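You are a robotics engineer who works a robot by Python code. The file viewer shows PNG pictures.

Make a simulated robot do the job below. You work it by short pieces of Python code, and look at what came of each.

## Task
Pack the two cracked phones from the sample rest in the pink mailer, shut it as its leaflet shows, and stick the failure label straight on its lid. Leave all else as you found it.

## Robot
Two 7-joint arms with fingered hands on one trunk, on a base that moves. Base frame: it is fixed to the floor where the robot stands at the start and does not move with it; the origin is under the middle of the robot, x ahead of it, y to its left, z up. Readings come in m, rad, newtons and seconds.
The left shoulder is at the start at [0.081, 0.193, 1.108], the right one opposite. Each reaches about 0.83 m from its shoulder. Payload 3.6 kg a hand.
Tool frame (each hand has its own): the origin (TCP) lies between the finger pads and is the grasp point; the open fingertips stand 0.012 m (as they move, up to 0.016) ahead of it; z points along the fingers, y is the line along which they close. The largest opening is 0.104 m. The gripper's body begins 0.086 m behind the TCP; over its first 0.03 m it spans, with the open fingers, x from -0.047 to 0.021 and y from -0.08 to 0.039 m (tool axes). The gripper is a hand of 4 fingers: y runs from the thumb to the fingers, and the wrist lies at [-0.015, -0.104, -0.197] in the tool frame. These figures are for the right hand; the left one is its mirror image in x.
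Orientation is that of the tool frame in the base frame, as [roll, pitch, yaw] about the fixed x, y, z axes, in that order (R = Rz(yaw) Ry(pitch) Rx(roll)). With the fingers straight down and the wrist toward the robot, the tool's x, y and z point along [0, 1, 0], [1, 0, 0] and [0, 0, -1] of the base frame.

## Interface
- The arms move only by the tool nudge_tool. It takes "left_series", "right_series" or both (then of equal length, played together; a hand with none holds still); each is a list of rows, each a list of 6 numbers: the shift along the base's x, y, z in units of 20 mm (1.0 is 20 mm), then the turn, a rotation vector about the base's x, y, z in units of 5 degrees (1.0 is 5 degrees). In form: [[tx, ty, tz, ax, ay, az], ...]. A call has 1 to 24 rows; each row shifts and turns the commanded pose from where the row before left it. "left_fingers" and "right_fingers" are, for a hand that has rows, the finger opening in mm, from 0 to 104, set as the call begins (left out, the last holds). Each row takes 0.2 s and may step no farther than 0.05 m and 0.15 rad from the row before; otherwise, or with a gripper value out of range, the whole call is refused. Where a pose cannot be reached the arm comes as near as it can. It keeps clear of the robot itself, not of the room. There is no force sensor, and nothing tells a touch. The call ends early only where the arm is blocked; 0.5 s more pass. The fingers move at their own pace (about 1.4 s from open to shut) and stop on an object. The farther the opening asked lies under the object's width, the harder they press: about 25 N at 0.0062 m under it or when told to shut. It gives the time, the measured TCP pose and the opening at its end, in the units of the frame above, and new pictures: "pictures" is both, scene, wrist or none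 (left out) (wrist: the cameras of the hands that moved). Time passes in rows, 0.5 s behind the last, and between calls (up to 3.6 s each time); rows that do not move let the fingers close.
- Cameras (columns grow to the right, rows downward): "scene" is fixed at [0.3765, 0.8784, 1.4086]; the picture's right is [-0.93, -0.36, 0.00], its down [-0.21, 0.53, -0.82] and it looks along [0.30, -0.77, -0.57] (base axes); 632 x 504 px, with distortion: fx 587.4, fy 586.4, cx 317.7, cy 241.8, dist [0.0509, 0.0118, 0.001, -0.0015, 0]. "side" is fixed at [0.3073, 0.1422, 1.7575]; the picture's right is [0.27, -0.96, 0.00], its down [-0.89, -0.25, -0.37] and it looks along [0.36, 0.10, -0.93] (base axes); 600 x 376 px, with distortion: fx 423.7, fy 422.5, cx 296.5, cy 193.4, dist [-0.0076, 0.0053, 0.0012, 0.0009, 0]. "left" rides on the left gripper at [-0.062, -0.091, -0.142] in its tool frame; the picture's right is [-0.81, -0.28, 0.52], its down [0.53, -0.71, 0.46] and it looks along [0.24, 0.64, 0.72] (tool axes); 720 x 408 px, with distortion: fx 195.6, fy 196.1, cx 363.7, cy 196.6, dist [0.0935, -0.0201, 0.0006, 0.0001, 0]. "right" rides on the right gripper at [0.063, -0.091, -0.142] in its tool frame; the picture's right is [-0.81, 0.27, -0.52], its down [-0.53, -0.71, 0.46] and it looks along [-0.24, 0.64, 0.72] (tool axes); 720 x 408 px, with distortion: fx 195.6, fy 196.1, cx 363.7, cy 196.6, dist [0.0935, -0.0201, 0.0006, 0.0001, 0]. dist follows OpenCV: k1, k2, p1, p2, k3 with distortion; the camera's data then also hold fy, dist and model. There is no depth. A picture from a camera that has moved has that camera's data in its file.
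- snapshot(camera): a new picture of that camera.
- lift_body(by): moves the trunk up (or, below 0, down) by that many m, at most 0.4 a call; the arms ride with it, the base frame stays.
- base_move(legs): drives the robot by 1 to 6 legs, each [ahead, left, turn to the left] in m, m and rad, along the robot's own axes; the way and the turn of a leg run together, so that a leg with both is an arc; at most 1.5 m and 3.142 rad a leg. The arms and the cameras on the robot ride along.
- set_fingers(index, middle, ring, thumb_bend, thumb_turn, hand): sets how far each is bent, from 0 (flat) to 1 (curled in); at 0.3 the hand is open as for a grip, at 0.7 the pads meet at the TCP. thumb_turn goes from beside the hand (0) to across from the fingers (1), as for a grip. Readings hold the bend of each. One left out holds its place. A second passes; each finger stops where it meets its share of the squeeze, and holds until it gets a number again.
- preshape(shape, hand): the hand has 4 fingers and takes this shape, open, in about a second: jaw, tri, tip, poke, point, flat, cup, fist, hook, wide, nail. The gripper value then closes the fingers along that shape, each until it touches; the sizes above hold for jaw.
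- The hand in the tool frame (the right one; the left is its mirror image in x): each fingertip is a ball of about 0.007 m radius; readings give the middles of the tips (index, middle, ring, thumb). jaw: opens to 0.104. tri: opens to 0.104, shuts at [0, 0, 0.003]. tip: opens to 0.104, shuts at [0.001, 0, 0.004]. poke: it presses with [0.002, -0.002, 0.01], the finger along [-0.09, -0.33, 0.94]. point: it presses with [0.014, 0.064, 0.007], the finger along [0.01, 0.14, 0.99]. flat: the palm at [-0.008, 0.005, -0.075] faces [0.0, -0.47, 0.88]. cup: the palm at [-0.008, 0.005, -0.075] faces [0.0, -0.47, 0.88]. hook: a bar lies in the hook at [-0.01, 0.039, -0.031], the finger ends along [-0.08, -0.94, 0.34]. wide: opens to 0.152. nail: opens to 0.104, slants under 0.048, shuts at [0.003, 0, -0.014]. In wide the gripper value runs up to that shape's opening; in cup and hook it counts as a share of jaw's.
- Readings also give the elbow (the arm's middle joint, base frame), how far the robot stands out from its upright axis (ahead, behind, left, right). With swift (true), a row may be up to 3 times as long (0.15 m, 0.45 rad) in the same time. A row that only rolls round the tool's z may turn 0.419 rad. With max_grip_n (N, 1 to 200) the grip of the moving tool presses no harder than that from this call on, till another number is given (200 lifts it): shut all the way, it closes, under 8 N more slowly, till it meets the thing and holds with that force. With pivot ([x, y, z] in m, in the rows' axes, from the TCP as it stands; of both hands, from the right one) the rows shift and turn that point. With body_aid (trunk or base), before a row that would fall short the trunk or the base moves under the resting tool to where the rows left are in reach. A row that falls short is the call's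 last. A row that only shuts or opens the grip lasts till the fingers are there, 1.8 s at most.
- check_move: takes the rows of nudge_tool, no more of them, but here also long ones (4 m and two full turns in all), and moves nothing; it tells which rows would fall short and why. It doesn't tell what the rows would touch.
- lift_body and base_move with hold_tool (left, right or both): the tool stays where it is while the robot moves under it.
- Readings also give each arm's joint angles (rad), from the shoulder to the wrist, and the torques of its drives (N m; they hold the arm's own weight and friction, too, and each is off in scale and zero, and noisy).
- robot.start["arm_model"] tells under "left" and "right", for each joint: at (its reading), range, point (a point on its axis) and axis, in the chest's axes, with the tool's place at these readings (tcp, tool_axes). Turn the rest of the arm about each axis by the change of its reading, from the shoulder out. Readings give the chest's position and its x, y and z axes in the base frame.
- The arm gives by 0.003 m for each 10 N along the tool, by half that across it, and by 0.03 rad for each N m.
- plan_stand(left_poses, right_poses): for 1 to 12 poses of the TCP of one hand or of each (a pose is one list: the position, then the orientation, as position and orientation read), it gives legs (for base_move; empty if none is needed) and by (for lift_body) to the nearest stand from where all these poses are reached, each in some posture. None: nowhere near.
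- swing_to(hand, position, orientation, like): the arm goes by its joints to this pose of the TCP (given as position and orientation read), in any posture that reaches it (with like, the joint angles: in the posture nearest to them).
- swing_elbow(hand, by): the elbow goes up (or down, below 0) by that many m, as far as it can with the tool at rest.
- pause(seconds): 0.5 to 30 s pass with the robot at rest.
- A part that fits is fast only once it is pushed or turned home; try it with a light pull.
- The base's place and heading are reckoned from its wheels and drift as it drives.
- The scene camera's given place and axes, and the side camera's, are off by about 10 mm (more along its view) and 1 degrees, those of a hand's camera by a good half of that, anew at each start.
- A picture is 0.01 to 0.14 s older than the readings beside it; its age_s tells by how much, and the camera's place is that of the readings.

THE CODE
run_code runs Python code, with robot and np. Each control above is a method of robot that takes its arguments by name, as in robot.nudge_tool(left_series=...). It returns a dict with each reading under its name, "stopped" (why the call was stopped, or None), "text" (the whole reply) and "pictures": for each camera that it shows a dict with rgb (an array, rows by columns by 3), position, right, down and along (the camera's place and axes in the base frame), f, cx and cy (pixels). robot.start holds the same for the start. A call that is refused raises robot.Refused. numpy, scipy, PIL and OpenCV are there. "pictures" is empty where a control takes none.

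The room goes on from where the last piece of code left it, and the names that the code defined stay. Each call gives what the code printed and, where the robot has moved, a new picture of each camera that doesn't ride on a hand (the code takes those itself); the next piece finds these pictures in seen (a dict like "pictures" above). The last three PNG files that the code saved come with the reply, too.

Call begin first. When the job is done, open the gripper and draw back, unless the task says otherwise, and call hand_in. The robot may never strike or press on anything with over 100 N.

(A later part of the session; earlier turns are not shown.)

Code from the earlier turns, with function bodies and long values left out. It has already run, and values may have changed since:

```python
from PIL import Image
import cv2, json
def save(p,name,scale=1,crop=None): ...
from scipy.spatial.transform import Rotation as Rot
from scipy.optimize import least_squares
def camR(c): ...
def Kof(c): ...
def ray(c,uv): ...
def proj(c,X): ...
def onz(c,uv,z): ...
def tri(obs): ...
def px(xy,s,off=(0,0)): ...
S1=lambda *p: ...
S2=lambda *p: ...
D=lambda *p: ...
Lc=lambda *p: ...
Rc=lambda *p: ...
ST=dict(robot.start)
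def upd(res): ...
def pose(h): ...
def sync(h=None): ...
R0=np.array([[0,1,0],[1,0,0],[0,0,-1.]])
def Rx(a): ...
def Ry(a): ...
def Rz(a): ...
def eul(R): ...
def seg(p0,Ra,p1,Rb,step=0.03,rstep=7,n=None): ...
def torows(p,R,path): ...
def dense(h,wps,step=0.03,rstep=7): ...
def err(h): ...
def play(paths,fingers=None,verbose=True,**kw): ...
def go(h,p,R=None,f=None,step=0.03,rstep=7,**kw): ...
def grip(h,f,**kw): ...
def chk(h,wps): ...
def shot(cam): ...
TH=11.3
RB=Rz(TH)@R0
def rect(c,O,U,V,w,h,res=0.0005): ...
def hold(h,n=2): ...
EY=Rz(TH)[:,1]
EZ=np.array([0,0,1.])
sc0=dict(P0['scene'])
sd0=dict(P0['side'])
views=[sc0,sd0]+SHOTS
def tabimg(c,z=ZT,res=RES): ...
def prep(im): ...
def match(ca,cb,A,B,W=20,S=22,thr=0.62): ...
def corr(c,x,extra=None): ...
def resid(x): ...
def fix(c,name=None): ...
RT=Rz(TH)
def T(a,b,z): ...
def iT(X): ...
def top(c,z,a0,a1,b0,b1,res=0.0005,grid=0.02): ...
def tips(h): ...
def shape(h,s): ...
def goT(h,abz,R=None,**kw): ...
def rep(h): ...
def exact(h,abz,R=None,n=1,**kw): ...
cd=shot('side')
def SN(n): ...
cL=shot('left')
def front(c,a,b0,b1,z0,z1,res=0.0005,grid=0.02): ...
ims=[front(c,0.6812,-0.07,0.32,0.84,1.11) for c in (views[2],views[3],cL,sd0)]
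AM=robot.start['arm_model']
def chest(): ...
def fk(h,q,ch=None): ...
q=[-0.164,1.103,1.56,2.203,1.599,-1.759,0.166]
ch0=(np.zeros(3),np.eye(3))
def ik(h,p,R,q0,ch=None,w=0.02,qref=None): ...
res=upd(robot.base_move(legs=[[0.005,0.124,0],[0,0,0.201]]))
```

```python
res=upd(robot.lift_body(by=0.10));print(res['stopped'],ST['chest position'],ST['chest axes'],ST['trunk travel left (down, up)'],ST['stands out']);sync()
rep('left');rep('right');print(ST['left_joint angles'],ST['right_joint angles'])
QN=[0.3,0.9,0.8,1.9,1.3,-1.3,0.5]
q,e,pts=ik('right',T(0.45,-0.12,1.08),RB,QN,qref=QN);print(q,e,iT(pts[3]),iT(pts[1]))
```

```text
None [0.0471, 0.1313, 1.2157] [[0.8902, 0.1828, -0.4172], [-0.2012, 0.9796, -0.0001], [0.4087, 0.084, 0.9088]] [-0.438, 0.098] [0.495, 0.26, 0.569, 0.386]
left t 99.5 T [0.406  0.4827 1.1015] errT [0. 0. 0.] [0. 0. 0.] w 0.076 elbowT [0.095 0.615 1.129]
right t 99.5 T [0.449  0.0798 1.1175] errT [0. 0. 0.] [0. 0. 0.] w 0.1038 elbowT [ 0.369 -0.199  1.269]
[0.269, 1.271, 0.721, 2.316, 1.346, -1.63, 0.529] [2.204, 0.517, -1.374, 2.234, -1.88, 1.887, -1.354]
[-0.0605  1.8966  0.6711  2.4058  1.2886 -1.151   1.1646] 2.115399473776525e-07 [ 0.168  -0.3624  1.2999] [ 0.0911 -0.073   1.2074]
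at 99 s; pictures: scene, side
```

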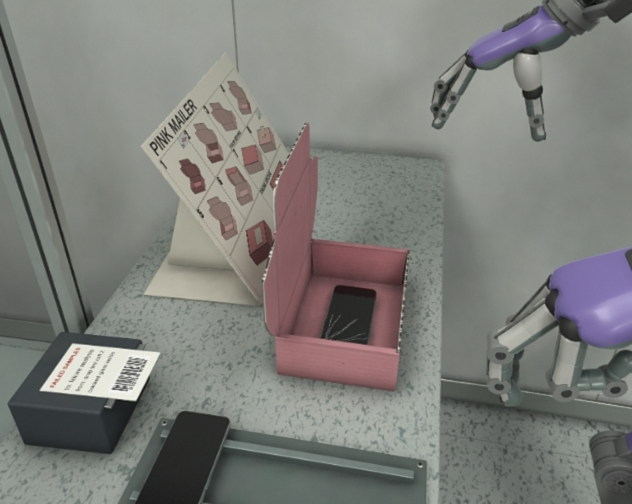

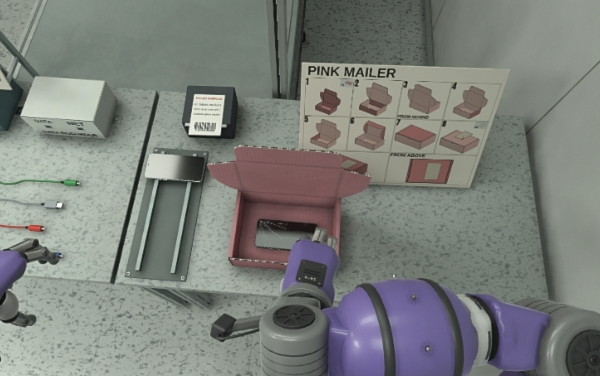

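```python
print(chk('right',[(T(0.42,-0.12,1.12),RB)]))
goT('right',(0.42,-0.12,1.12),RB,step=0.02)
qa=np.array(ST['right_joint angles']);print(qa)
qb,e,pts=ik('right',T(0.42,-0.2,1.12),Rz(TH-10)@R0,ST['left_joint angles'],qref=ST['left_joint angles']);print(qb,e)
for s in np.linspace(0,1,11):
    p,R,pts,ax=fk('right',qa+(qb-qa)*s);print(round(s,1),iT(p),iT(pts[5]),iT(pts[3]))
```

```text
every row is in reach
right fingertips at the last pose, as now bent (base frame): [[0.49, -0.018, 1.118], [0.495, -0.034, 1.117], [0.498, -0.051, 1.121], [0.377, -0.046, 1.119]]
right t 102.0 T [ 0.4196 -0.12    1.1192] errT [-0.4 -0.  -0.8] [ 0.1 -0.2  0.3] w 0.1038 elbowT [ 0.17  -0.373  1.238]
[ 2.182  1.389 -1.321  2.457 -1.773  1.51  -2.073]
[ 0.2777  1.5555  0.5729  2.381   1.3398 -1.5173  0.9622] 1.723601843528668e-07
0.0 [ 0.4199 -0.1202  1.1211] [ 0.3153 -0.1357  1.3183] [ 0.1712 -0.3736  1.2381]
0.1 [ 0.3904 -0.0255  1.1406] [ 0.3165 -0.1435  1.3158] [ 0.1673 -0.3753  1.2274]
0.2 [0.3675 0.0384 1.2073] [ 0.317  -0.152   1.3135] [ 0.1615 -0.377   1.2187]
0.3 [0.3703 0.056  1.2956] [ 0.3169 -0.1607  1.3116] [ 0.1544 -0.3787  1.2121]
0.4 [0.4033 0.0278 1.371 ] [ 0.3164 -0.1692  1.3104] [ 0.1466 -0.3802  1.2079]
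0.5 [ 0.4552 -0.031   1.4059] [ 0.3155 -0.1771  1.3099] [ 0.1387 -0.3815  1.206 ]
0.6 [ 0.5053 -0.0985  1.39  ] [ 0.3146 -0.1839  1.3101] [ 0.1313 -0.3826  1.2064]
0.7 [ 0.5339 -0.1551  1.3319] [ 0.3138 -0.1894  1.3111] [ 0.125  -0.3835  1.2086]
0.8 [ 0.5289 -0.19    1.2524] [ 0.3134 -0.1934  1.3128] [ 0.1201 -0.3841  1.2123]
0.9 [ 0.4885 -0.2024  1.1754] [ 0.3136 -0.1957  1.3149] [ 0.117  -0.3844  1.217 ]
1.0 [ 0.42 -0.2   1.12] [ 0.3146 -0.1966  1.3174] [ 0.1159 -0.3844  1.2222]
at 102 s; pictures: scene, side
```

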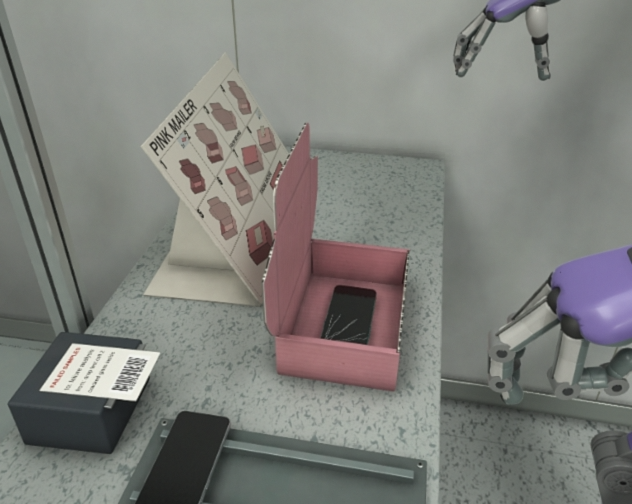

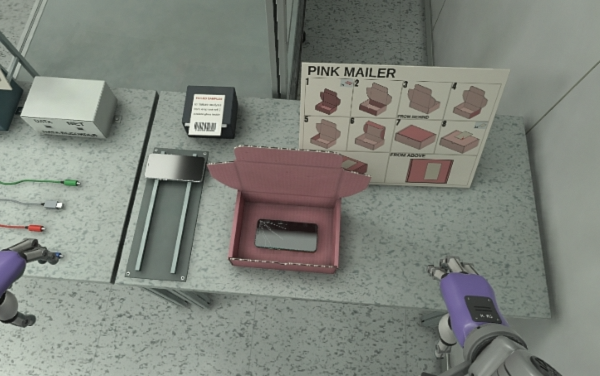

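```python
def swing(h,p,R,like):
    res=upd(robot.swing_to(hand=h,position=[float(v) for v in p],orientation=eul(R),like=[float(v) for v in like]));print(res['stopped'],ST[h+'_joint angles']);sync(h);rep(h)
for s in (0.58,1.0):
    q=qa+(qb-qa)*s;p,R,_,_=fk('right',q)
    swing('right',p,R,q)
```

```text
None [1.21, 1.503, -0.34, 2.409, 0.014, -0.243, -0.271]
right t 104.7 T [ 0.4971 -0.0849  1.3976] errT [0. 0. 0.] [0. 0. 0.] w 0.1035 elbowT [ 0.132 -0.383  1.209]
None [0.562, 1.555, 0.274, 2.382, 1.328, -1.513, 0.967]
right t 107.3 T [ 0.4207 -0.1991  1.1128] errT [0. 0. 0.] [0. 0. 0.] w 0.1035 elbowT [ 0.117 -0.385  1.219]
at 107 s; pictures: scene, side
```

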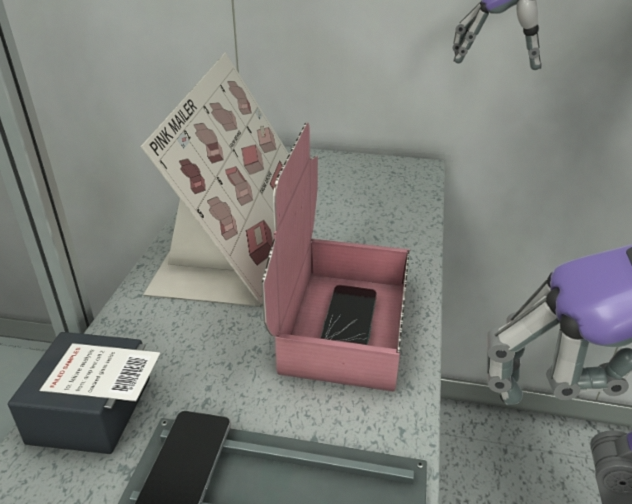

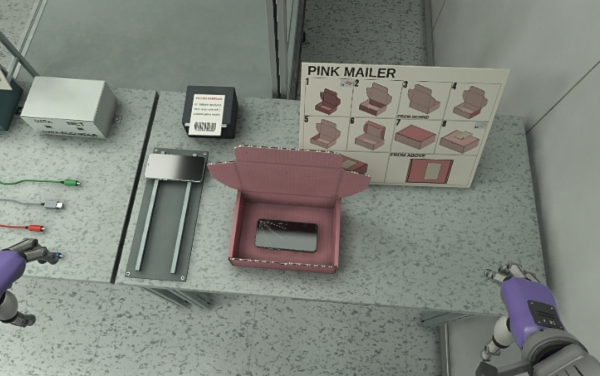

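```python
play({'left':dense('left',[(T(0.56,0.42,0.97),RB)],step=0.02),'right':dense('right',[(T(0.56,-0.17,0.97),RB)],step=0.02)})
hold('left',2);rep('left');rep('right')
REF=[fix(sd0),fix(sc0),fix(views[5]),fix(views[12])]
REFP=[prep(tabimg(c)) for c in REF]
def drift(cs,verbose=True):
    # returns matches: reported-frame table point (from cs) and world point (from REF)
    A=[];B=[]
    for c in cs:
        c=fix(c);P=prep(tabimg(c));n=0
        for r,RP in zip(REF,REFP):
            for ma,mb in match(c,r,P,RP):
                A.append(c['position']+camR(c).T@ma);B.append(r['position']+camR(r).T@mb);n+=1
        if verbose and n: print(c['name'],n,'median shift world->reported (T axes, mm)',np.median(np.array(A[-n:])-np.array(B[-n:]),0)@Rz(11.3)*1000)
    A=np.array(A);B=np.array(B)
    f=lambda x:((B@Rz(x[2]).T+[x[0],x[1],0]-A)[:,:2]*1000).ravel()
    s=least_squares(f,[0,0,0],loss='soft_l1');print('fit',s.x,np.median(abs(s.fun)));return s.x
ca=shot('left');cb=shot('right');G=drift([ca,cb])
print(ST['left_joint angles'],ST['right_joint angles'])
```

```text
left t 109.9 p [0.4637 0.5218 0.9695] err [-3.1  0.2 -0.5] [ 0.  -0.1  0.2] w 0.076
right t 109.9 p [ 0.5839 -0.0553  0.973 ] err [1.4 1.7 3. ] [ 0.3 -0.2 -0.3] w 0.1035
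left t 110.4 T [0.5565 0.421  0.9696] errT [-3.5  1.  -0.4] [ 0.  -0.3  0.3] w 0.076 elbowT [0.242 0.567 1.314]
right t 110.4 T [ 0.5614 -0.1688  0.9732] errT [1.4 1.2 3.2] [ 0.2 -0.3 -0.3] w 0.1035 elbowT [ 0.247 -0.323  1.318]
left 154 median shift world->reported (T axes, mm) [-0.3112  0.1617  0.    ]
right 319 median shift world->reported (T axes, mm) [-1.541  -0.1581  0.    ]
fit [-0.0014  0.0007 -0.0878] 0.40019061912855913
[-0.438, 2.155, 0.469, 1.937, 1.066, -0.607, 1.196] [-0.429, 2.175, 0.464, 1.948, 1.058, -0.613, 1.239]
at 110 s; pictures: scene, side
```

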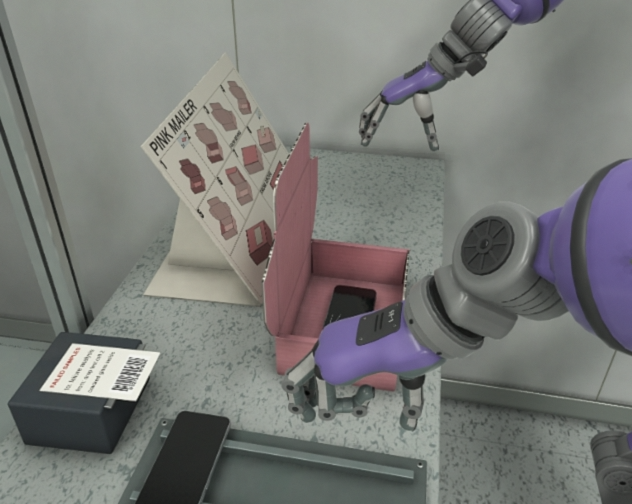

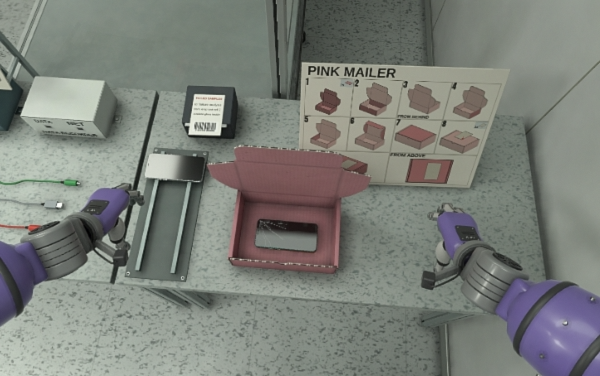

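```python
for h in('left','right'):
    res=upd(robot.swing_elbow(hand=h,by=-0.15));print(res['stopped'],ST[h+'_joint angles'],iT(ST[h+'_elbow']));sync(h)
shape('left','point')
def tool_overlay(c,h,name,scale=4,crop=None,xs=(0,)):
    c=fix(c);p,R=pose(h);im=c['rgb']
    if crop is None:
        u,v=proj(c,p+R@[0,-0.02,-0.07])[0];crop=(max(0,int(u-120)),max(0,int(v-120)),int(u+120),int(v+120))
    im=cv2.resize(np.ascontiguousarray(im[crop[1]:crop[3],crop[0]:crop[2]]),None,fx=scale,fy=scale,interpolation=cv2.INTER_CUBIC)
    for t in ST[h+'_fingertips']:
        u,v=(proj(c,p+R@t)[0]-crop[:2]+.5)*scale;cv2.circle(im,(int(u),int(v)),4,(255,0,0),-1)
    Image.fromarray(im).save(name)
cs=shot('scene');tool_overlay(cs,'left','a.png')
def handplane(c,h,x):
    p,R=pose(h);res=0.0004
    im=rect(fix(c),p+R@[x,0.12,-0.25],-R[:,1],R[:,2],0.28,0.29,res).copy()
    for y in np.arange(-0.14,0.121,0.02):
        cv2.putText(im,'%.2f'%y,(int((0.12-y)/res)-14,12),0,0.35,(255,255,0),1)
        for z in np.arange(-0.24,0.03,0.02):
            cv2.circle(im,(int((0.12-y)/res),int((z+0.25)/res)),1,(255,255,0),-1);cv2.putText(im,'%.2f'%z,(0,int((z+0.25)/res)+4),0,0.35,(255,255,0),1)
    return im
save(np.hstack([handplane(cs,'left',-0.01),handplane(cs,'left',0.028)]),'b.png')
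save(shot('left'),'c.png',2)
```

```text
None [-1.183, 1.915, 1.449, 1.932, 1.011, -0.976, 0.895] [0.2141 0.5988 1.2036]
None [-1.171, 1.927, 1.443, 1.937, 1.016, -0.988, 0.913] [ 0.2253 -0.3552  1.2088]
point 0.0 [0.25, 0.96, 0.98, 0.89, 0.54] [[-0.0135, 0.0673, -0.0021], [0.0101, -0.0078, -0.0518], [0.0255, -0.0095, -0.0587], [-0.0178, 0.0407, -0.0264]]
at 116 s; pictures: scene, side, a.png, b.png, c.png
```

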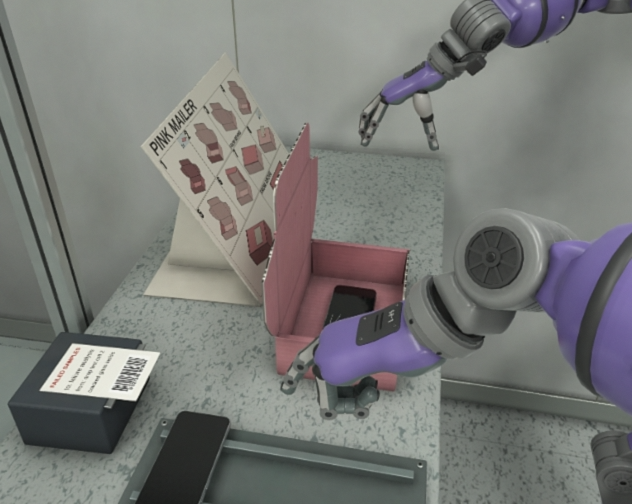

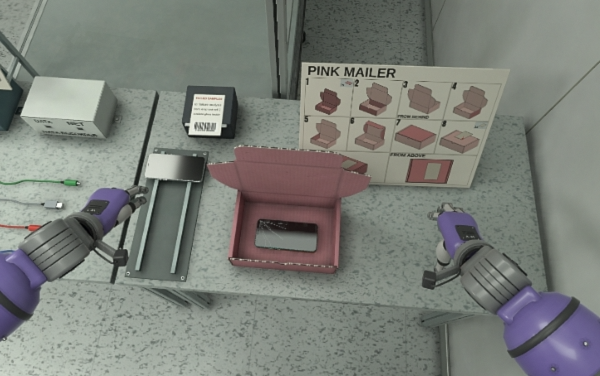

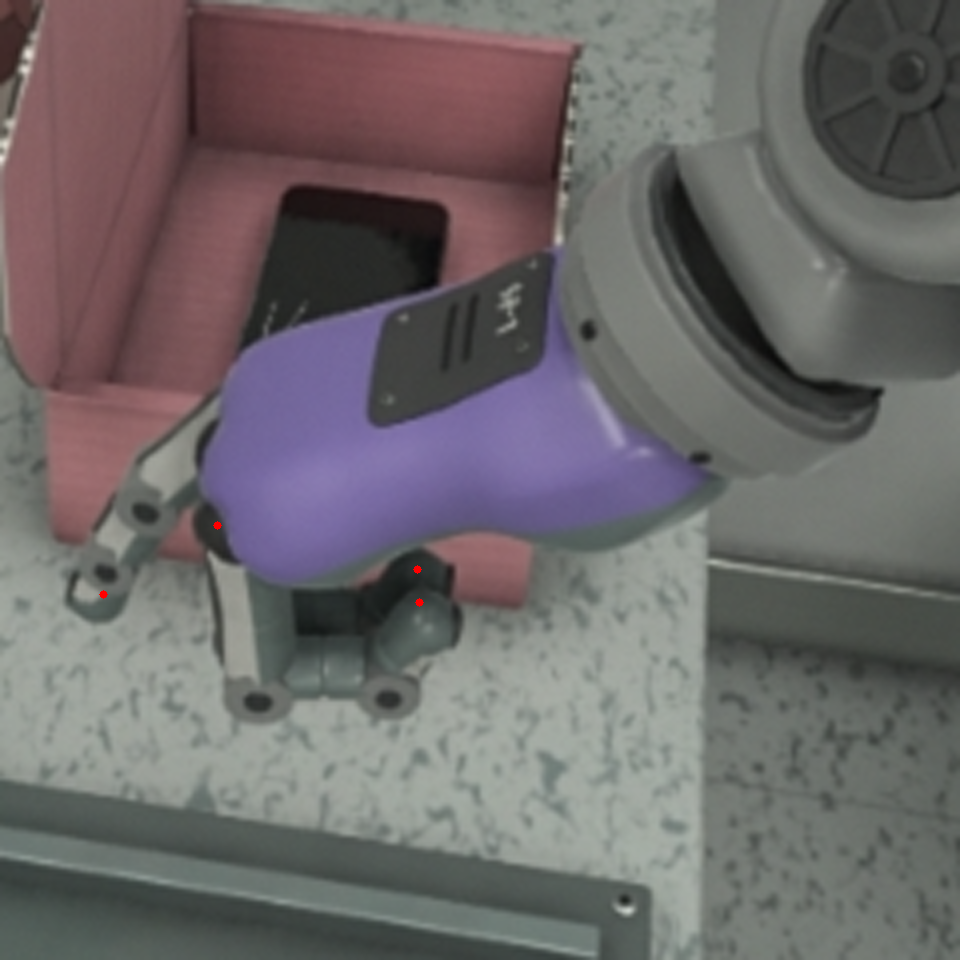

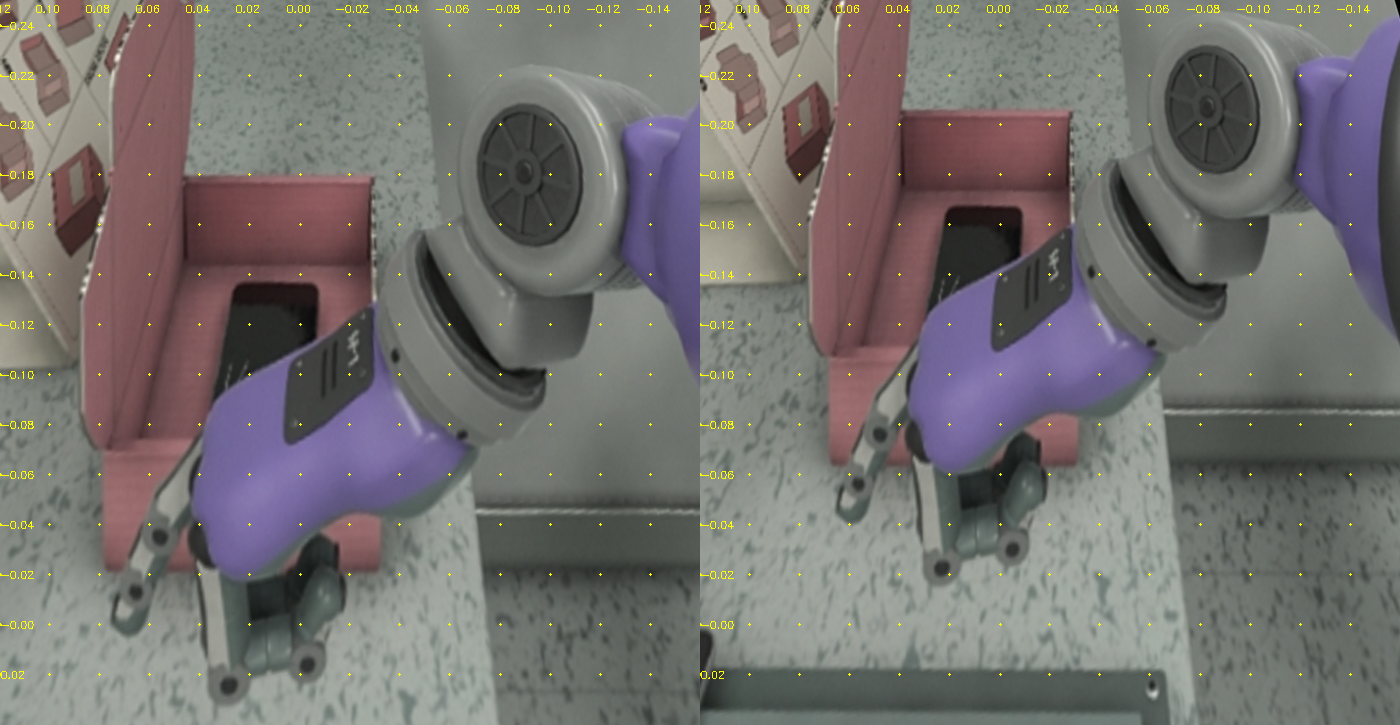

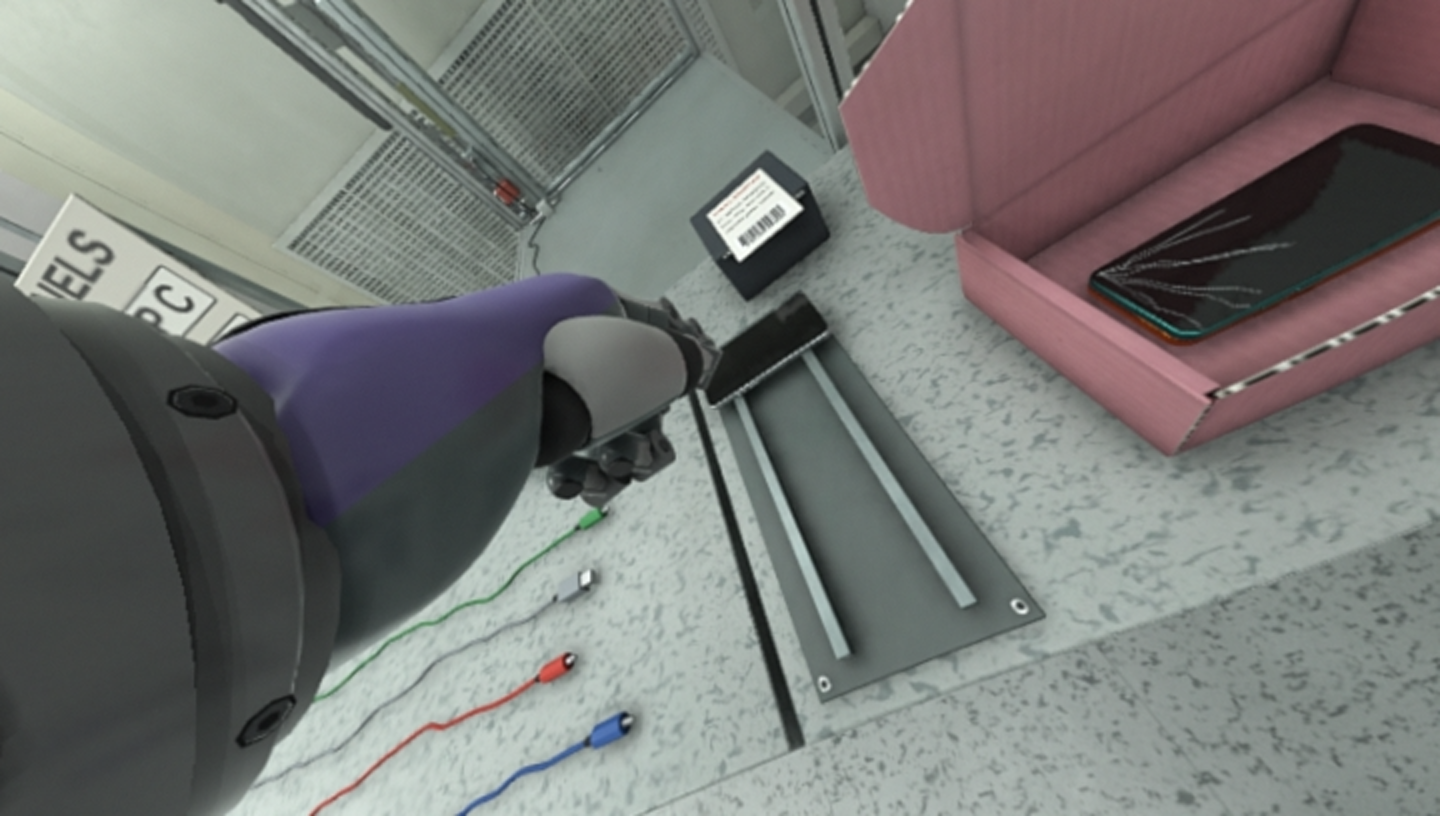

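```python
shape('left','jaw')
HA,HZ=0.6825,0.8715;LL=0.1545;BL,BR=0.2285,0.0195;BM=0.124
def boxmodel(phi=0,eL=0,eR=0,tk=0,da=0,db=0,dy=0):
    s,c=np.sin(np.radians(phi)),np.cos(np.radians(phi));u=np.array([-s,0,c]);n=np.array([-c,0,-s]);B=np.array([0,1,0.]);H=np.array([HA,0,HZ])
    out={}
    out['lid']=[H+B*BL,H+B*BL+u*LL,H+B*BR+u*LL,H+B*BR,H+B*BL]
    ear=[(0,0.0055),(0.015,0.0115),(0.04,0.0405),(0.058,0.0715),(0.058,0.1275),(0,0.1475)]
    for k,b,sg,e in(('eL',BL,1,eL),('eR',BR,-1,eR)):
        d=sg*B*np.cos(np.radians(e))+n*np.sin(np.radians(e));out[k]=[H+B*b+d*r+u*h for r,h in ear]
    d=u*np.cos(np.radians(tk))+n*np.sin(np.radians(tk))
    out['tk']=[H+u*LL+B*b+d*r for b,r in[(0.223,0),(0.223,0.043),(0.218,0.056),(0.205,0.061),(0.042,0.061),(0.029,0.056),(0.024,0.043),(0.024,0)]]
    out['rim']=[[0.684,0.239,0.870],[0.525,0.239,0.870],[0.525,0.008,0.870],[0.684,0.008,0.870]]
    out['low']=[[0.684,0.239,0.870],[0.684,0.239,0.801],[0.525,0.239,0.801],[0.525,0.239,0.870]]
    C=np.array([0.6045,BM,0])
    return {k:(np.array(v)-C)@Rz(dy).T+C+[da,db,0] for k,v in out.items()}
def ov(c,scale=3,crop=None,col=(0,255,0),**m):
    c=fix(c);im=c['rgb'];crop=crop or (0,0,im.shape[1],im.shape[0])
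    im=cv2.resize(np.ascontiguousarray(im[crop[1]:crop[3],crop[0]:crop[2]]),None,fx=scale,fy=scale,interpolation=cv2.INTER_CUBIC)
    if m:
      for k,v in boxmodel(**m).items():
        for p,q in zip(v[:-1],v[1:]):
            n=max(2,int(np.linalg.norm(q-p)/0.006));X=(p+(q-p)*np.linspace(0,1,n)[:,None])@RT.T
            Y=(X-c['position'])@camR(c).T;ok=(Y[:,2]>0.02)&(np.hypot(Y[:,0],Y[:,1])<2.05*Y[:,2])
            for u,w in ((proj(c,X)-crop[:2]+.5)*scale-.5)[ok]: cv2.circle(im,(int(round(u)),int(round(w))),1,col,-1)
    return im
CS=(220,100,460,400);CD=(190,110,390,290)
def look(name='a.png',**m):
    global cs,cd
    cs=shot('scene');cd=shot('side')
    save(np.hstack([ov(cs,3,CS,**m),ov(cd,5,CD,**m)]),name)
def RTm(M): return RT@M
def side_R(h,yaw,tilt=0):
    # tool z horizontal at 'yaw' (deg, table axes), fingers outside, thumb toward the robot/inside; tilt lowers the fingertips
    z=np.array([np.cos(np.radians(yaw)),np.sin(np.radians(yaw)),0]);sg=1 if h=='left' else -1
    y=sg*np.array([-z[1],z[0],0]);z=z*np.cos(np.radians(tilt))-EZ*np.sin(np.radians(tilt))
    return RT@np.array([np.cross(y,z),y,z]).T
TIPM={'left':np.array([0.0107,0.059,0.004]),'right':np.array([-0.011,0.059,0.004])}
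def earpose(h,th,r=0.045,z=0.968,d=0.0085,yaw=None):
    sg=1 if h=='left' else -1;t=np.radians(th)
    u=np.array([-np.sin(t),sg*np.cos(t),0]);n=np.array([np.cos(t),sg*np.sin(t),0])
    C=np.array([HA,BL if h=='left' else BR,z])+r*u+d*n
    R=side_R(h,sg*(-90+0.3*max(th,0)) if yaw is None else yaw,10)
    return RT@C-R@TIPM[h],R
p0,R_=earpose('left',-12)
wl=[(T(0.58,0.44,0.99),R_),(p0+T(0,0.06,0),R_),(p0,R_)]+[earpose('left',t) for t in range(0,141,20)]
print(chk('left',wl))
wr=[(T(0.58,-0.05,1.13),RB),(T(0.6825,0.10,1.13),RB),(T(0.6825,0.10,1.04),RB)]
print(chk('right',wr))
q=ST['left_joint angles']
for p,R in wl:
    q,e,pts=ik('left',p,R,q,w=0.0);print(np.round(q,2),round(e,4),iT(pts[3]),iT(pts[5]))
look(phi=0)
```

```text
jaw 0.0925 [0.31, 0.36, 0.34, 0.33, 0.97] [[-0.0056, 0.059, 0.0022], [0.0112, 0.0514, 0.004], [0.0277, 0.0545, 0.0024], [-0.0015, -0.0554, 0.0031]]
left hand would fall short: row 11 (row 11: joint 1, 2 at its end (1 is at the shoulder); short by 0.009 m and 0.035 rad; another posture of the arm reaches the last pose; with body_aid the robot looks for a place from which the rows are in reach)
left fingertips at the last pose, as now bent (base frame): [[0.599, 0.32, 0.985], [0.595, 0.319, 0.968], [0.592, 0.324, 0.953], [0.527, 0.227, 0.979]]
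right hand would fall short: row 2, 3 (row 2: joint 2 at its end (1 is at the shoulder); short by 0.091 m and 0.0 rad; another posture of the arm reaches the last pose; with body_aid the robot looks for a place from which the rows are in reach)
right fingertips at the last pose, as now bent (base frame): [[0.707, 0.249, 1.036], [0.71, 0.232, 1.035], [0.715, 0.216, 1.039], [0.592, 0.22, 1.037]]
[-1.14  1.9   1.46  1.17  2.85 -0.91 -0.6 ] 0.2318 [0.2134 0.5994 1.2121] [0.497  0.6518 1.1883]
[-1.14  1.95  1.71  1.52  2.85 -0.47 -0.66] 0.3732 [0.2272 0.5928 1.2193] [0.5065 0.5294 1.2611]
[-1.14  2.39  0.72  1.23  1.08  0.82  2.04] 0.0022 [0.3273 0.5122 1.1947] [0.5374 0.4697 1.0001]
[-1.13  2.36  0.72  1.28  1.08  0.81  2.01] 0.0 [0.3214 0.5193 1.1964] [0.5275 0.4724 0.9987]
[-1.14  2.26  0.8   1.49  1.25  0.66  1.76] 0.0 [0.2989 0.5424 1.1958] [0.4917 0.4544 0.9987]
[-1.14  2.21  0.81  1.67  1.58  0.61  1.4 ] 0.0 [0.2871 0.5529 1.196 ] [0.4588 0.429  0.9987]
[-1.14  2.21  0.8   1.82  1.94  0.67  1.03] 0.0 [0.2871 0.5528 1.1959] [0.4308 0.397  0.9987]
[-1.14  2.26  0.78  1.93  2.22  0.82  0.79] 0.0 [0.2998 0.5415 1.1956] [0.4094 0.3599 0.9987]
[-1.14  2.36  0.77  1.99  2.44  1.02  0.66] 0.0 [0.322  0.5186 1.1956] [0.3957 0.3196 0.9987]
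[-1.14  2.5   0.77  2.    2.61  1.2   0.61] 0.0 [0.347  0.4857 1.1958] [0.3901 0.2782 0.9987]
[-1.14  2.56  0.83  1.97  2.76  1.34  0.56] 0.0385 [0.3574 0.4691 1.1972] [0.4023 0.2528 1.0102]
at 117 s; pictures: scene, side, a.png
```

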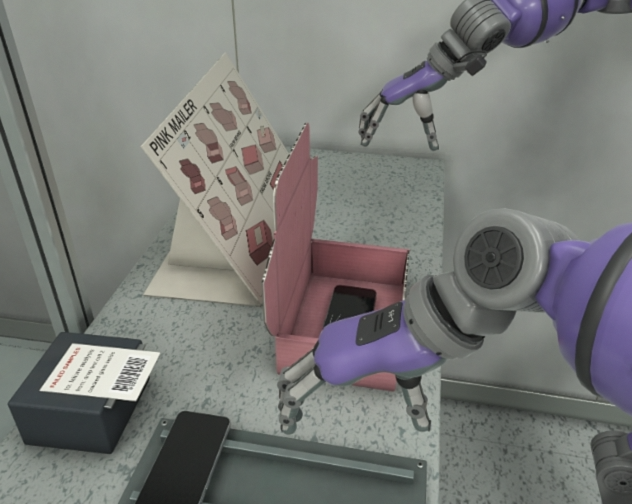

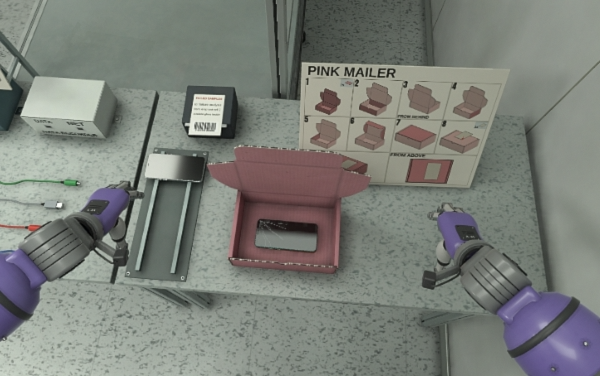

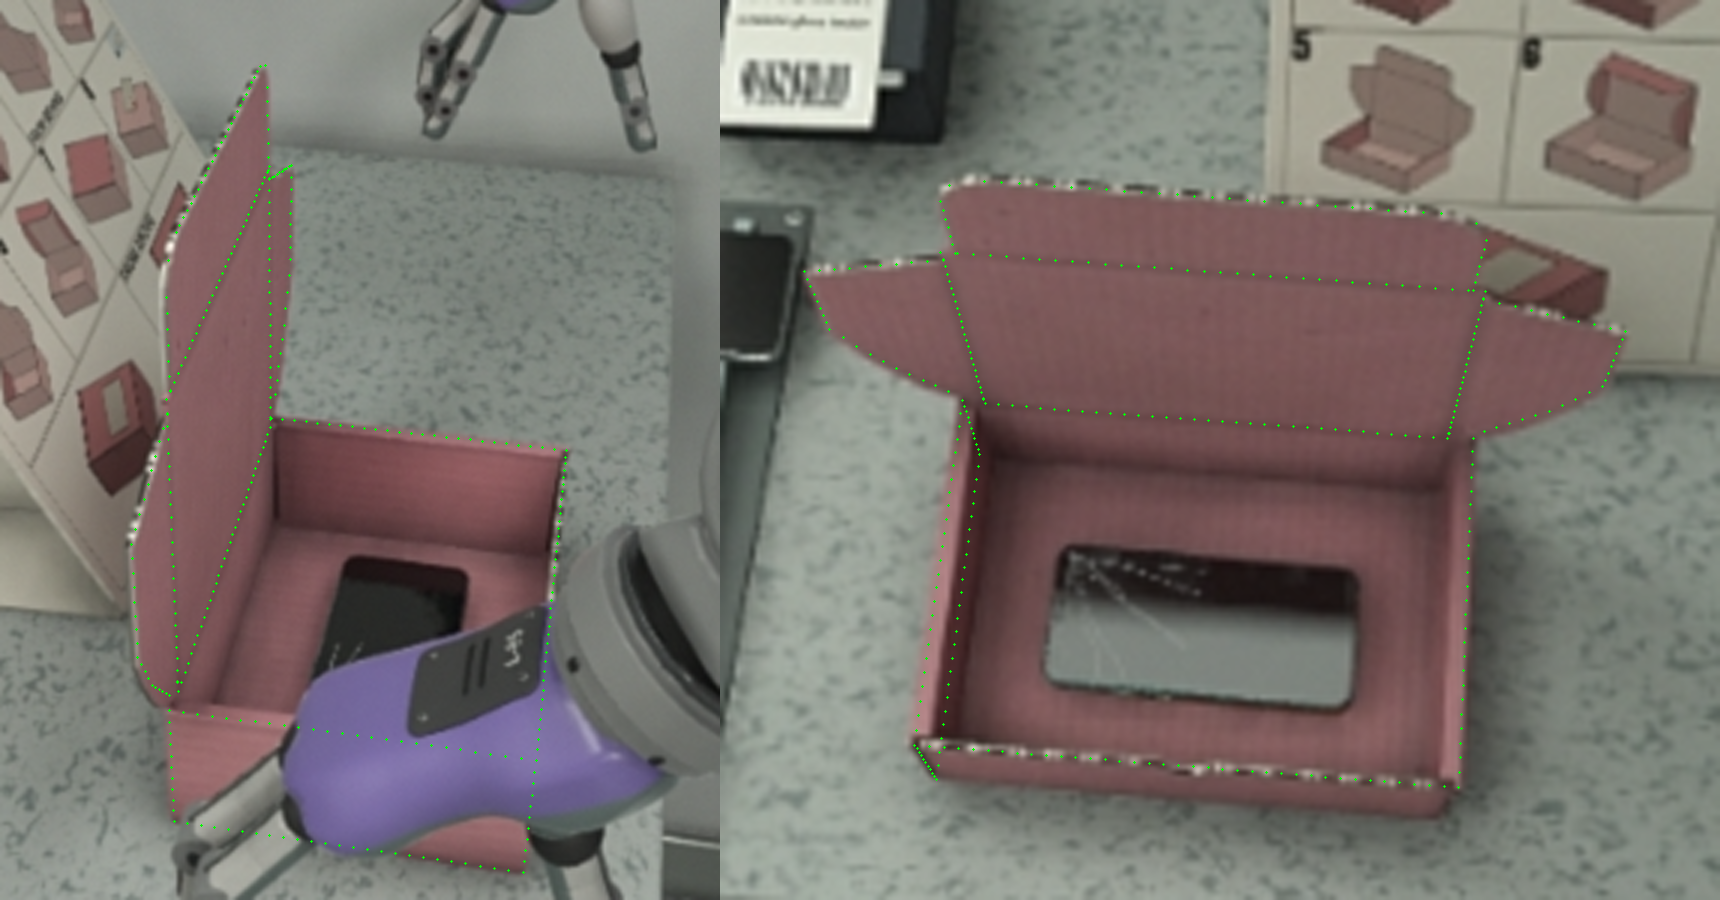

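```python
def iks(h,p,R,qref=QN):
    q,e,pts=ik(h,p,R,qref,qref=qref,w=0.1);return q,e,pts
def preview(h,qb,qa=None,n=9):
    qa=np.array(ST[h+'_joint angles']) if qa is None else qa
    for s in np.linspace(0,1,n):
        p,R,pts,ax=fk(h,qa+(qb-qa)*s);print('  ',round(s,2),iT(p),iT(pts[5]),iT(pts[3]))
QL=[0.6,0.6,0.3,1.7,1.2,-0.9,0.3]
for p,R in wl:
    q,e,pts=iks('left',p,R,QL);print(np.round(q,2),round(e,4),iT(pts[3]),iT(pts[5]))
for p,R in wr:
    q,e,pts=iks('right',p,R,[1.2,0.8,0.3,1.7,1.2,-1.2,0.5]);print(np.round(q,2),round(e,4),iT(pts[3]),iT(pts[5]))
pl,Rl=T(0.52,0.45,1.03),Rz(TH-30)@Ry(-35)@R0
ql,e,_=iks('left',pl,Rl,QL);print(ql,e);preview('left',ql)
pr,Rr=T(0.52,-0.16,1.05),Rz(TH+10)@Ry(-25)@R0
qr,e,_=iks('right',pr,Rr,QL);print(qr,e);preview('right',qr)
```

```text
[ 0.9   0.54  0.35  1.07  1.69 -1.48  0.06] 0.0 [0.2316 0.4819 0.9933] [0.4755 0.6368 1.0095]
[ 0.99  0.35  0.21  1.08  1.56 -1.29  0.09] 0.0 [0.2665 0.4268 0.984 ] [0.5367 0.5297 0.9987]
[ 0.93  0.28  0.13  1.23  1.51 -1.18  0.18] 0.0 [0.257  0.4026 0.9666] [0.5367 0.4697 0.9987]
[ 0.89  0.29  0.13  1.28  1.52 -1.18  0.2 ] 0.0 [0.2481 0.4063 0.9621] [0.5275 0.4724 0.9987]
[ 0.76  0.29  0.12  1.49  1.46 -1.04  0.33] 0.0 [0.2119 0.4067 0.9423] [0.4917 0.4544 0.9987]
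[ 0.64  0.27  0.1   1.67  1.34 -0.91  0.47] 0.0 [0.1798 0.4001 0.9275] [0.4588 0.429  0.9987]
[ 0.55  0.2   0.1   1.82  1.15 -0.83  0.6 ] 0.0 [0.1546 0.3772 0.9146] [0.4308 0.397  0.9987]
[ 0.49  0.05  0.11  1.93  0.92 -0.82  0.68] 0.0 [0.1372 0.3307 0.9049] [0.4094 0.3599 0.9987]
[ 0.45 -0.14  0.12  1.99  0.7  -0.81  0.69] 0.0 [0.1259 0.2717 0.9055] [0.3957 0.3196 0.9987]
[ 0.43 -0.35  0.13  2.    0.52 -0.76  0.64] 0.0 [0.12   0.211  0.9192] [0.3901 0.2782 0.9987]
[ 0.42 -0.39  0.04  1.97  0.27 -0.62  0.82] 0.0006 [0.116  0.195  0.9248] [0.3925 0.2382 0.9986]
[ 1.54  0.54 -0.53  1.87  0.74 -1.97  0.66] 0.0 [ 0.3484 -0.2181  1.1172] [ 0.4756 -0.0649  1.3273]
[ 1.76  0.07 -0.69  1.21  0.47 -1.74  0.62] 0.0 [ 0.3978 -0.0724  1.1645] [0.5781 0.0851 1.3273]
[ 1.56  0.09 -0.71  1.29  0.38 -1.62  0.65] 0.0 [ 0.3816 -0.0804  1.1038] [0.5781 0.0851 1.2373]
[ 0.3972  0.7215  0.4622  1.9904  1.4415 -1.0589 -0.542 ] 5.236889897029134e-07
   0.0 [0.5579 0.42   0.9684] [0.4526 0.4347 1.1653] [0.2173 0.5976 1.2088]
   0.12 [0.5431 0.4926 1.0022] [0.4317 0.4876 1.1961] [0.1727 0.614  1.2227]
   0.25 [0.518  0.5489 1.0246] [0.4024 0.5342 1.2155] [0.1271 0.6236 1.2189]
   0.38 [0.4906 0.5855 1.0327] [0.3701 0.5718 1.2207] [0.0867 0.626  1.198 ]
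   0.5 [0.4693 0.6002 1.0282] [0.3415 0.5979 1.2119] [0.0572 0.6209 1.1628]
   0.62 [0.4609 0.5925 1.0169] [0.3229 0.6107 1.1919] [0.043  0.6083 1.1181]
   0.75 [0.4685 0.5632 1.0073] [0.3186 0.6091 1.1668] [0.0467 0.5885 1.0696]
   0.88 [0.4904 0.5146 1.0091] [0.3301 0.5928 1.1441] [0.0686 0.5618 1.024 ]
   1.0 [0.52 0.45 1.03] [0.3554 0.5623 1.1317] [0.1067 0.5289 0.9874]
[ 0.5167  0.8294  0.1972  2.3241  0.7745 -1.2324  0.3148] 4.455772828494741e-07
   0.0 [ 0.5618 -0.1687  0.9713] [ 0.4573 -0.1849  1.1685] [ 0.2256 -0.3539  1.2079]
   0.12 [ 0.5481 -0.2354  1.0032] [ 0.4329 -0.2243  1.1947] [ 0.1847 -0.3703  1.2241]
   0.25 [ 0.5253 -0.2869  1.0245] [ 0.4038 -0.2572  1.21  ] [ 0.1423 -0.3809  1.2227]
   0.38 [ 0.5006 -0.3189  1.0326] [ 0.3747 -0.2804  1.2135] [ 0.1049 -0.3851  1.2042]
   0.5 [ 0.482  -0.3288  1.0296] [ 0.3508 -0.2916  1.207 ] [ 0.0783 -0.3827  1.1716]
   0.62 [ 0.4752 -0.316   1.0215] [ 0.3362 -0.2894  1.1948] [ 0.067  -0.3735  1.1295]
   0.75 [ 0.4821 -0.2815  1.017 ] [ 0.3324 -0.2735  1.1831] [ 0.0735 -0.3574  1.0843]
   0.88 [ 0.4995 -0.2281  1.0245] [ 0.3377 -0.2449  1.1781] [ 0.0982 -0.3348  1.0427]
   1.0 [ 0.52 -0.16  1.05] [ 0.3473 -0.2056  1.1847] [ 0.1386 -0.306   1.011 ]
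at 117 s; pictures: none, as the robot has not moved
```

```python
swing('left',pl,Rl,ql);swing('right',pr,Rr,qr)
def earpose(h,th,r=0.045,z=0.968,d=0.0085,yaw=None):
    sg=1 if h=='left' else -1;t=np.radians(th)
    u=np.array([-np.sin(t),sg*np.cos(t),0]);n=np.array([np.cos(t),sg*np.sin(t),0])
    C=np.array([HA,BL if h=='left' else BR,z])+r*u+d*n
    R=side_R(h,sg*(-88+0.08*max(th,0)) if yaw is None else yaw,15)
    return RT@C-R@TIPM[h],R
p0,R_=earpose('left',-12)
wl=[(T(0.60,0.38,0.98),R_),(p0+T(0,0.06,0),R_),(p0,R_)]+[earpose('left',t) for t in range(0,141,20)]
print(chk('left',wl));print(chk('right',wr))
```

```text
None [0.016, 1.208, 0.405, 1.995, 1.805, -0.503, -0.579]
left t 119.2 T [0.5194 0.4503 1.0306] errT [0. 0. 0.] [0. 0. 0.] w 0.1018 elbowT [0.07  0.609 1.109]
None [0.41, 1.23, 0.077, 2.33, 0.752, -0.932, 0.67]
right t 122.4 T [ 0.5201 -0.1591  1.0488] errT [0. 0. 0.] [0. 0. 0.] w 0.1035 elbowT [ 0.115 -0.369  1.11 ]
every row is in reach
left fingertips at the last pose, as now bent (base frame): [[0.597, 0.319, 0.984], [0.596, 0.322, 0.967], [0.594, 0.33, 0.953], [0.489, 0.272, 0.978]]
every row is in reach
right fingertips at the last pose, as now bent (base frame): [[0.706, 0.248, 1.038], [0.71, 0.232, 1.037], [0.714, 0.215, 1.041], [0.592, 0.219, 1.039]]
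at 122 s; pictures: scene, side
```

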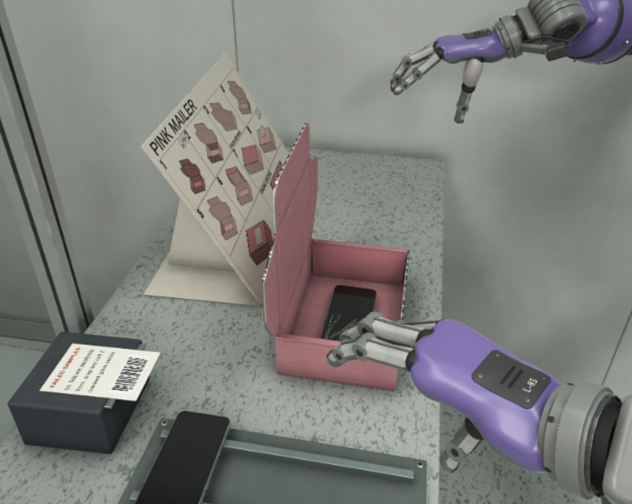

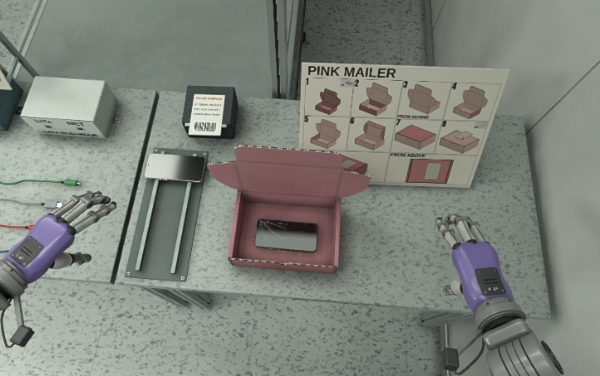

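```python
play({'right':dense('right',wr[:2],step=0.02,rstep=5)},{'right':50});rep('right')
exact('right',(0.6825,0.10,1.11),RB)
exact('right',(0.6825,0.10,1.04),RB,step=0.01);print(tips('right'),ST['right_joint angles'])
play({'left':dense('left',wl[:2],step=0.02,rstep=5)},{'left':104});rep('left');print(tips('left'),ST['left_joint angles'])
look(phi=0);save(ov(shot('left'),2,phi=0),'b.png');save(ov(shot('right'),2,phi=0),'c.png')
```

```text
right t 126.4 p [0.6497 0.2307 1.13  ] err [ 0.  -1.1  0. ] [-0.   0.   0.2] w 0.0501
right t 126.4 T [0.6823 0.0989 1.13  ] errT [-0.2 -1.1  0. ] [-0.   0.   0.2] w 0.0501 elbowT [ 0.397 -0.104  1.193]
right t 126.9 T [0.6825 0.0997 1.1109] errT [-0.  -0.3  0.9] [ 0.1 -0.3  0.3] w 0.0501 elbowT [ 0.399 -0.106  1.179]
right t 127.4 T [0.6821 0.1006 1.1101] errT [-0.4  0.3  1. ] [ 0.1 -0.1  0.3] w 0.0501 elbowT [ 0.397 -0.109  1.181]
right t 129.3 T [0.6815 0.0999 1.0412] errT [-1.  -0.1  1.2] [ 0.1 -0.1  0.3] w 0.0501 elbowT [ 0.39  -0.115  1.139]
right t 129.7 T [0.6826 0.0991 1.0394] errT [-0.9 -1.   0.6] [ 0.1 -0.1  0.3] w 0.0501 elbowT [ 0.39  -0.114  1.137]
[[0.7145 0.1056 1.0359]
 [0.7143 0.0882 1.0352]
 [0.7162 0.0717 1.0391]
 [0.6494 0.099  1.0365]] [1.689, 0.213, -0.981, 1.293, 0.621, -1.527, 0.812]
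left t 134.2 p [0.5657 0.4483 0.9803] err [ 1.6 -0.7  0.9] [ 0.1 -0.1 -0. ] w 0.1018
left t 134.2 T [0.6426 0.3288 0.9803] errT [ 1.4 -1.   0.9] [ 0.1 -0.1 -0. ] w 0.1018 elbowT [0.244 0.515 1.03 ]
[[0.7009 0.3258 0.9854]
 [0.7019 0.3302 0.9682]
 [0.7033 0.3375 0.9547]
 [0.5837 0.325  0.9798]] [1.021, 0.737, -0.461, 1.197, 2.119, -0.845, 0.056]
at 134 s; pictures: scene, side, a.png, b.png, c.png
```

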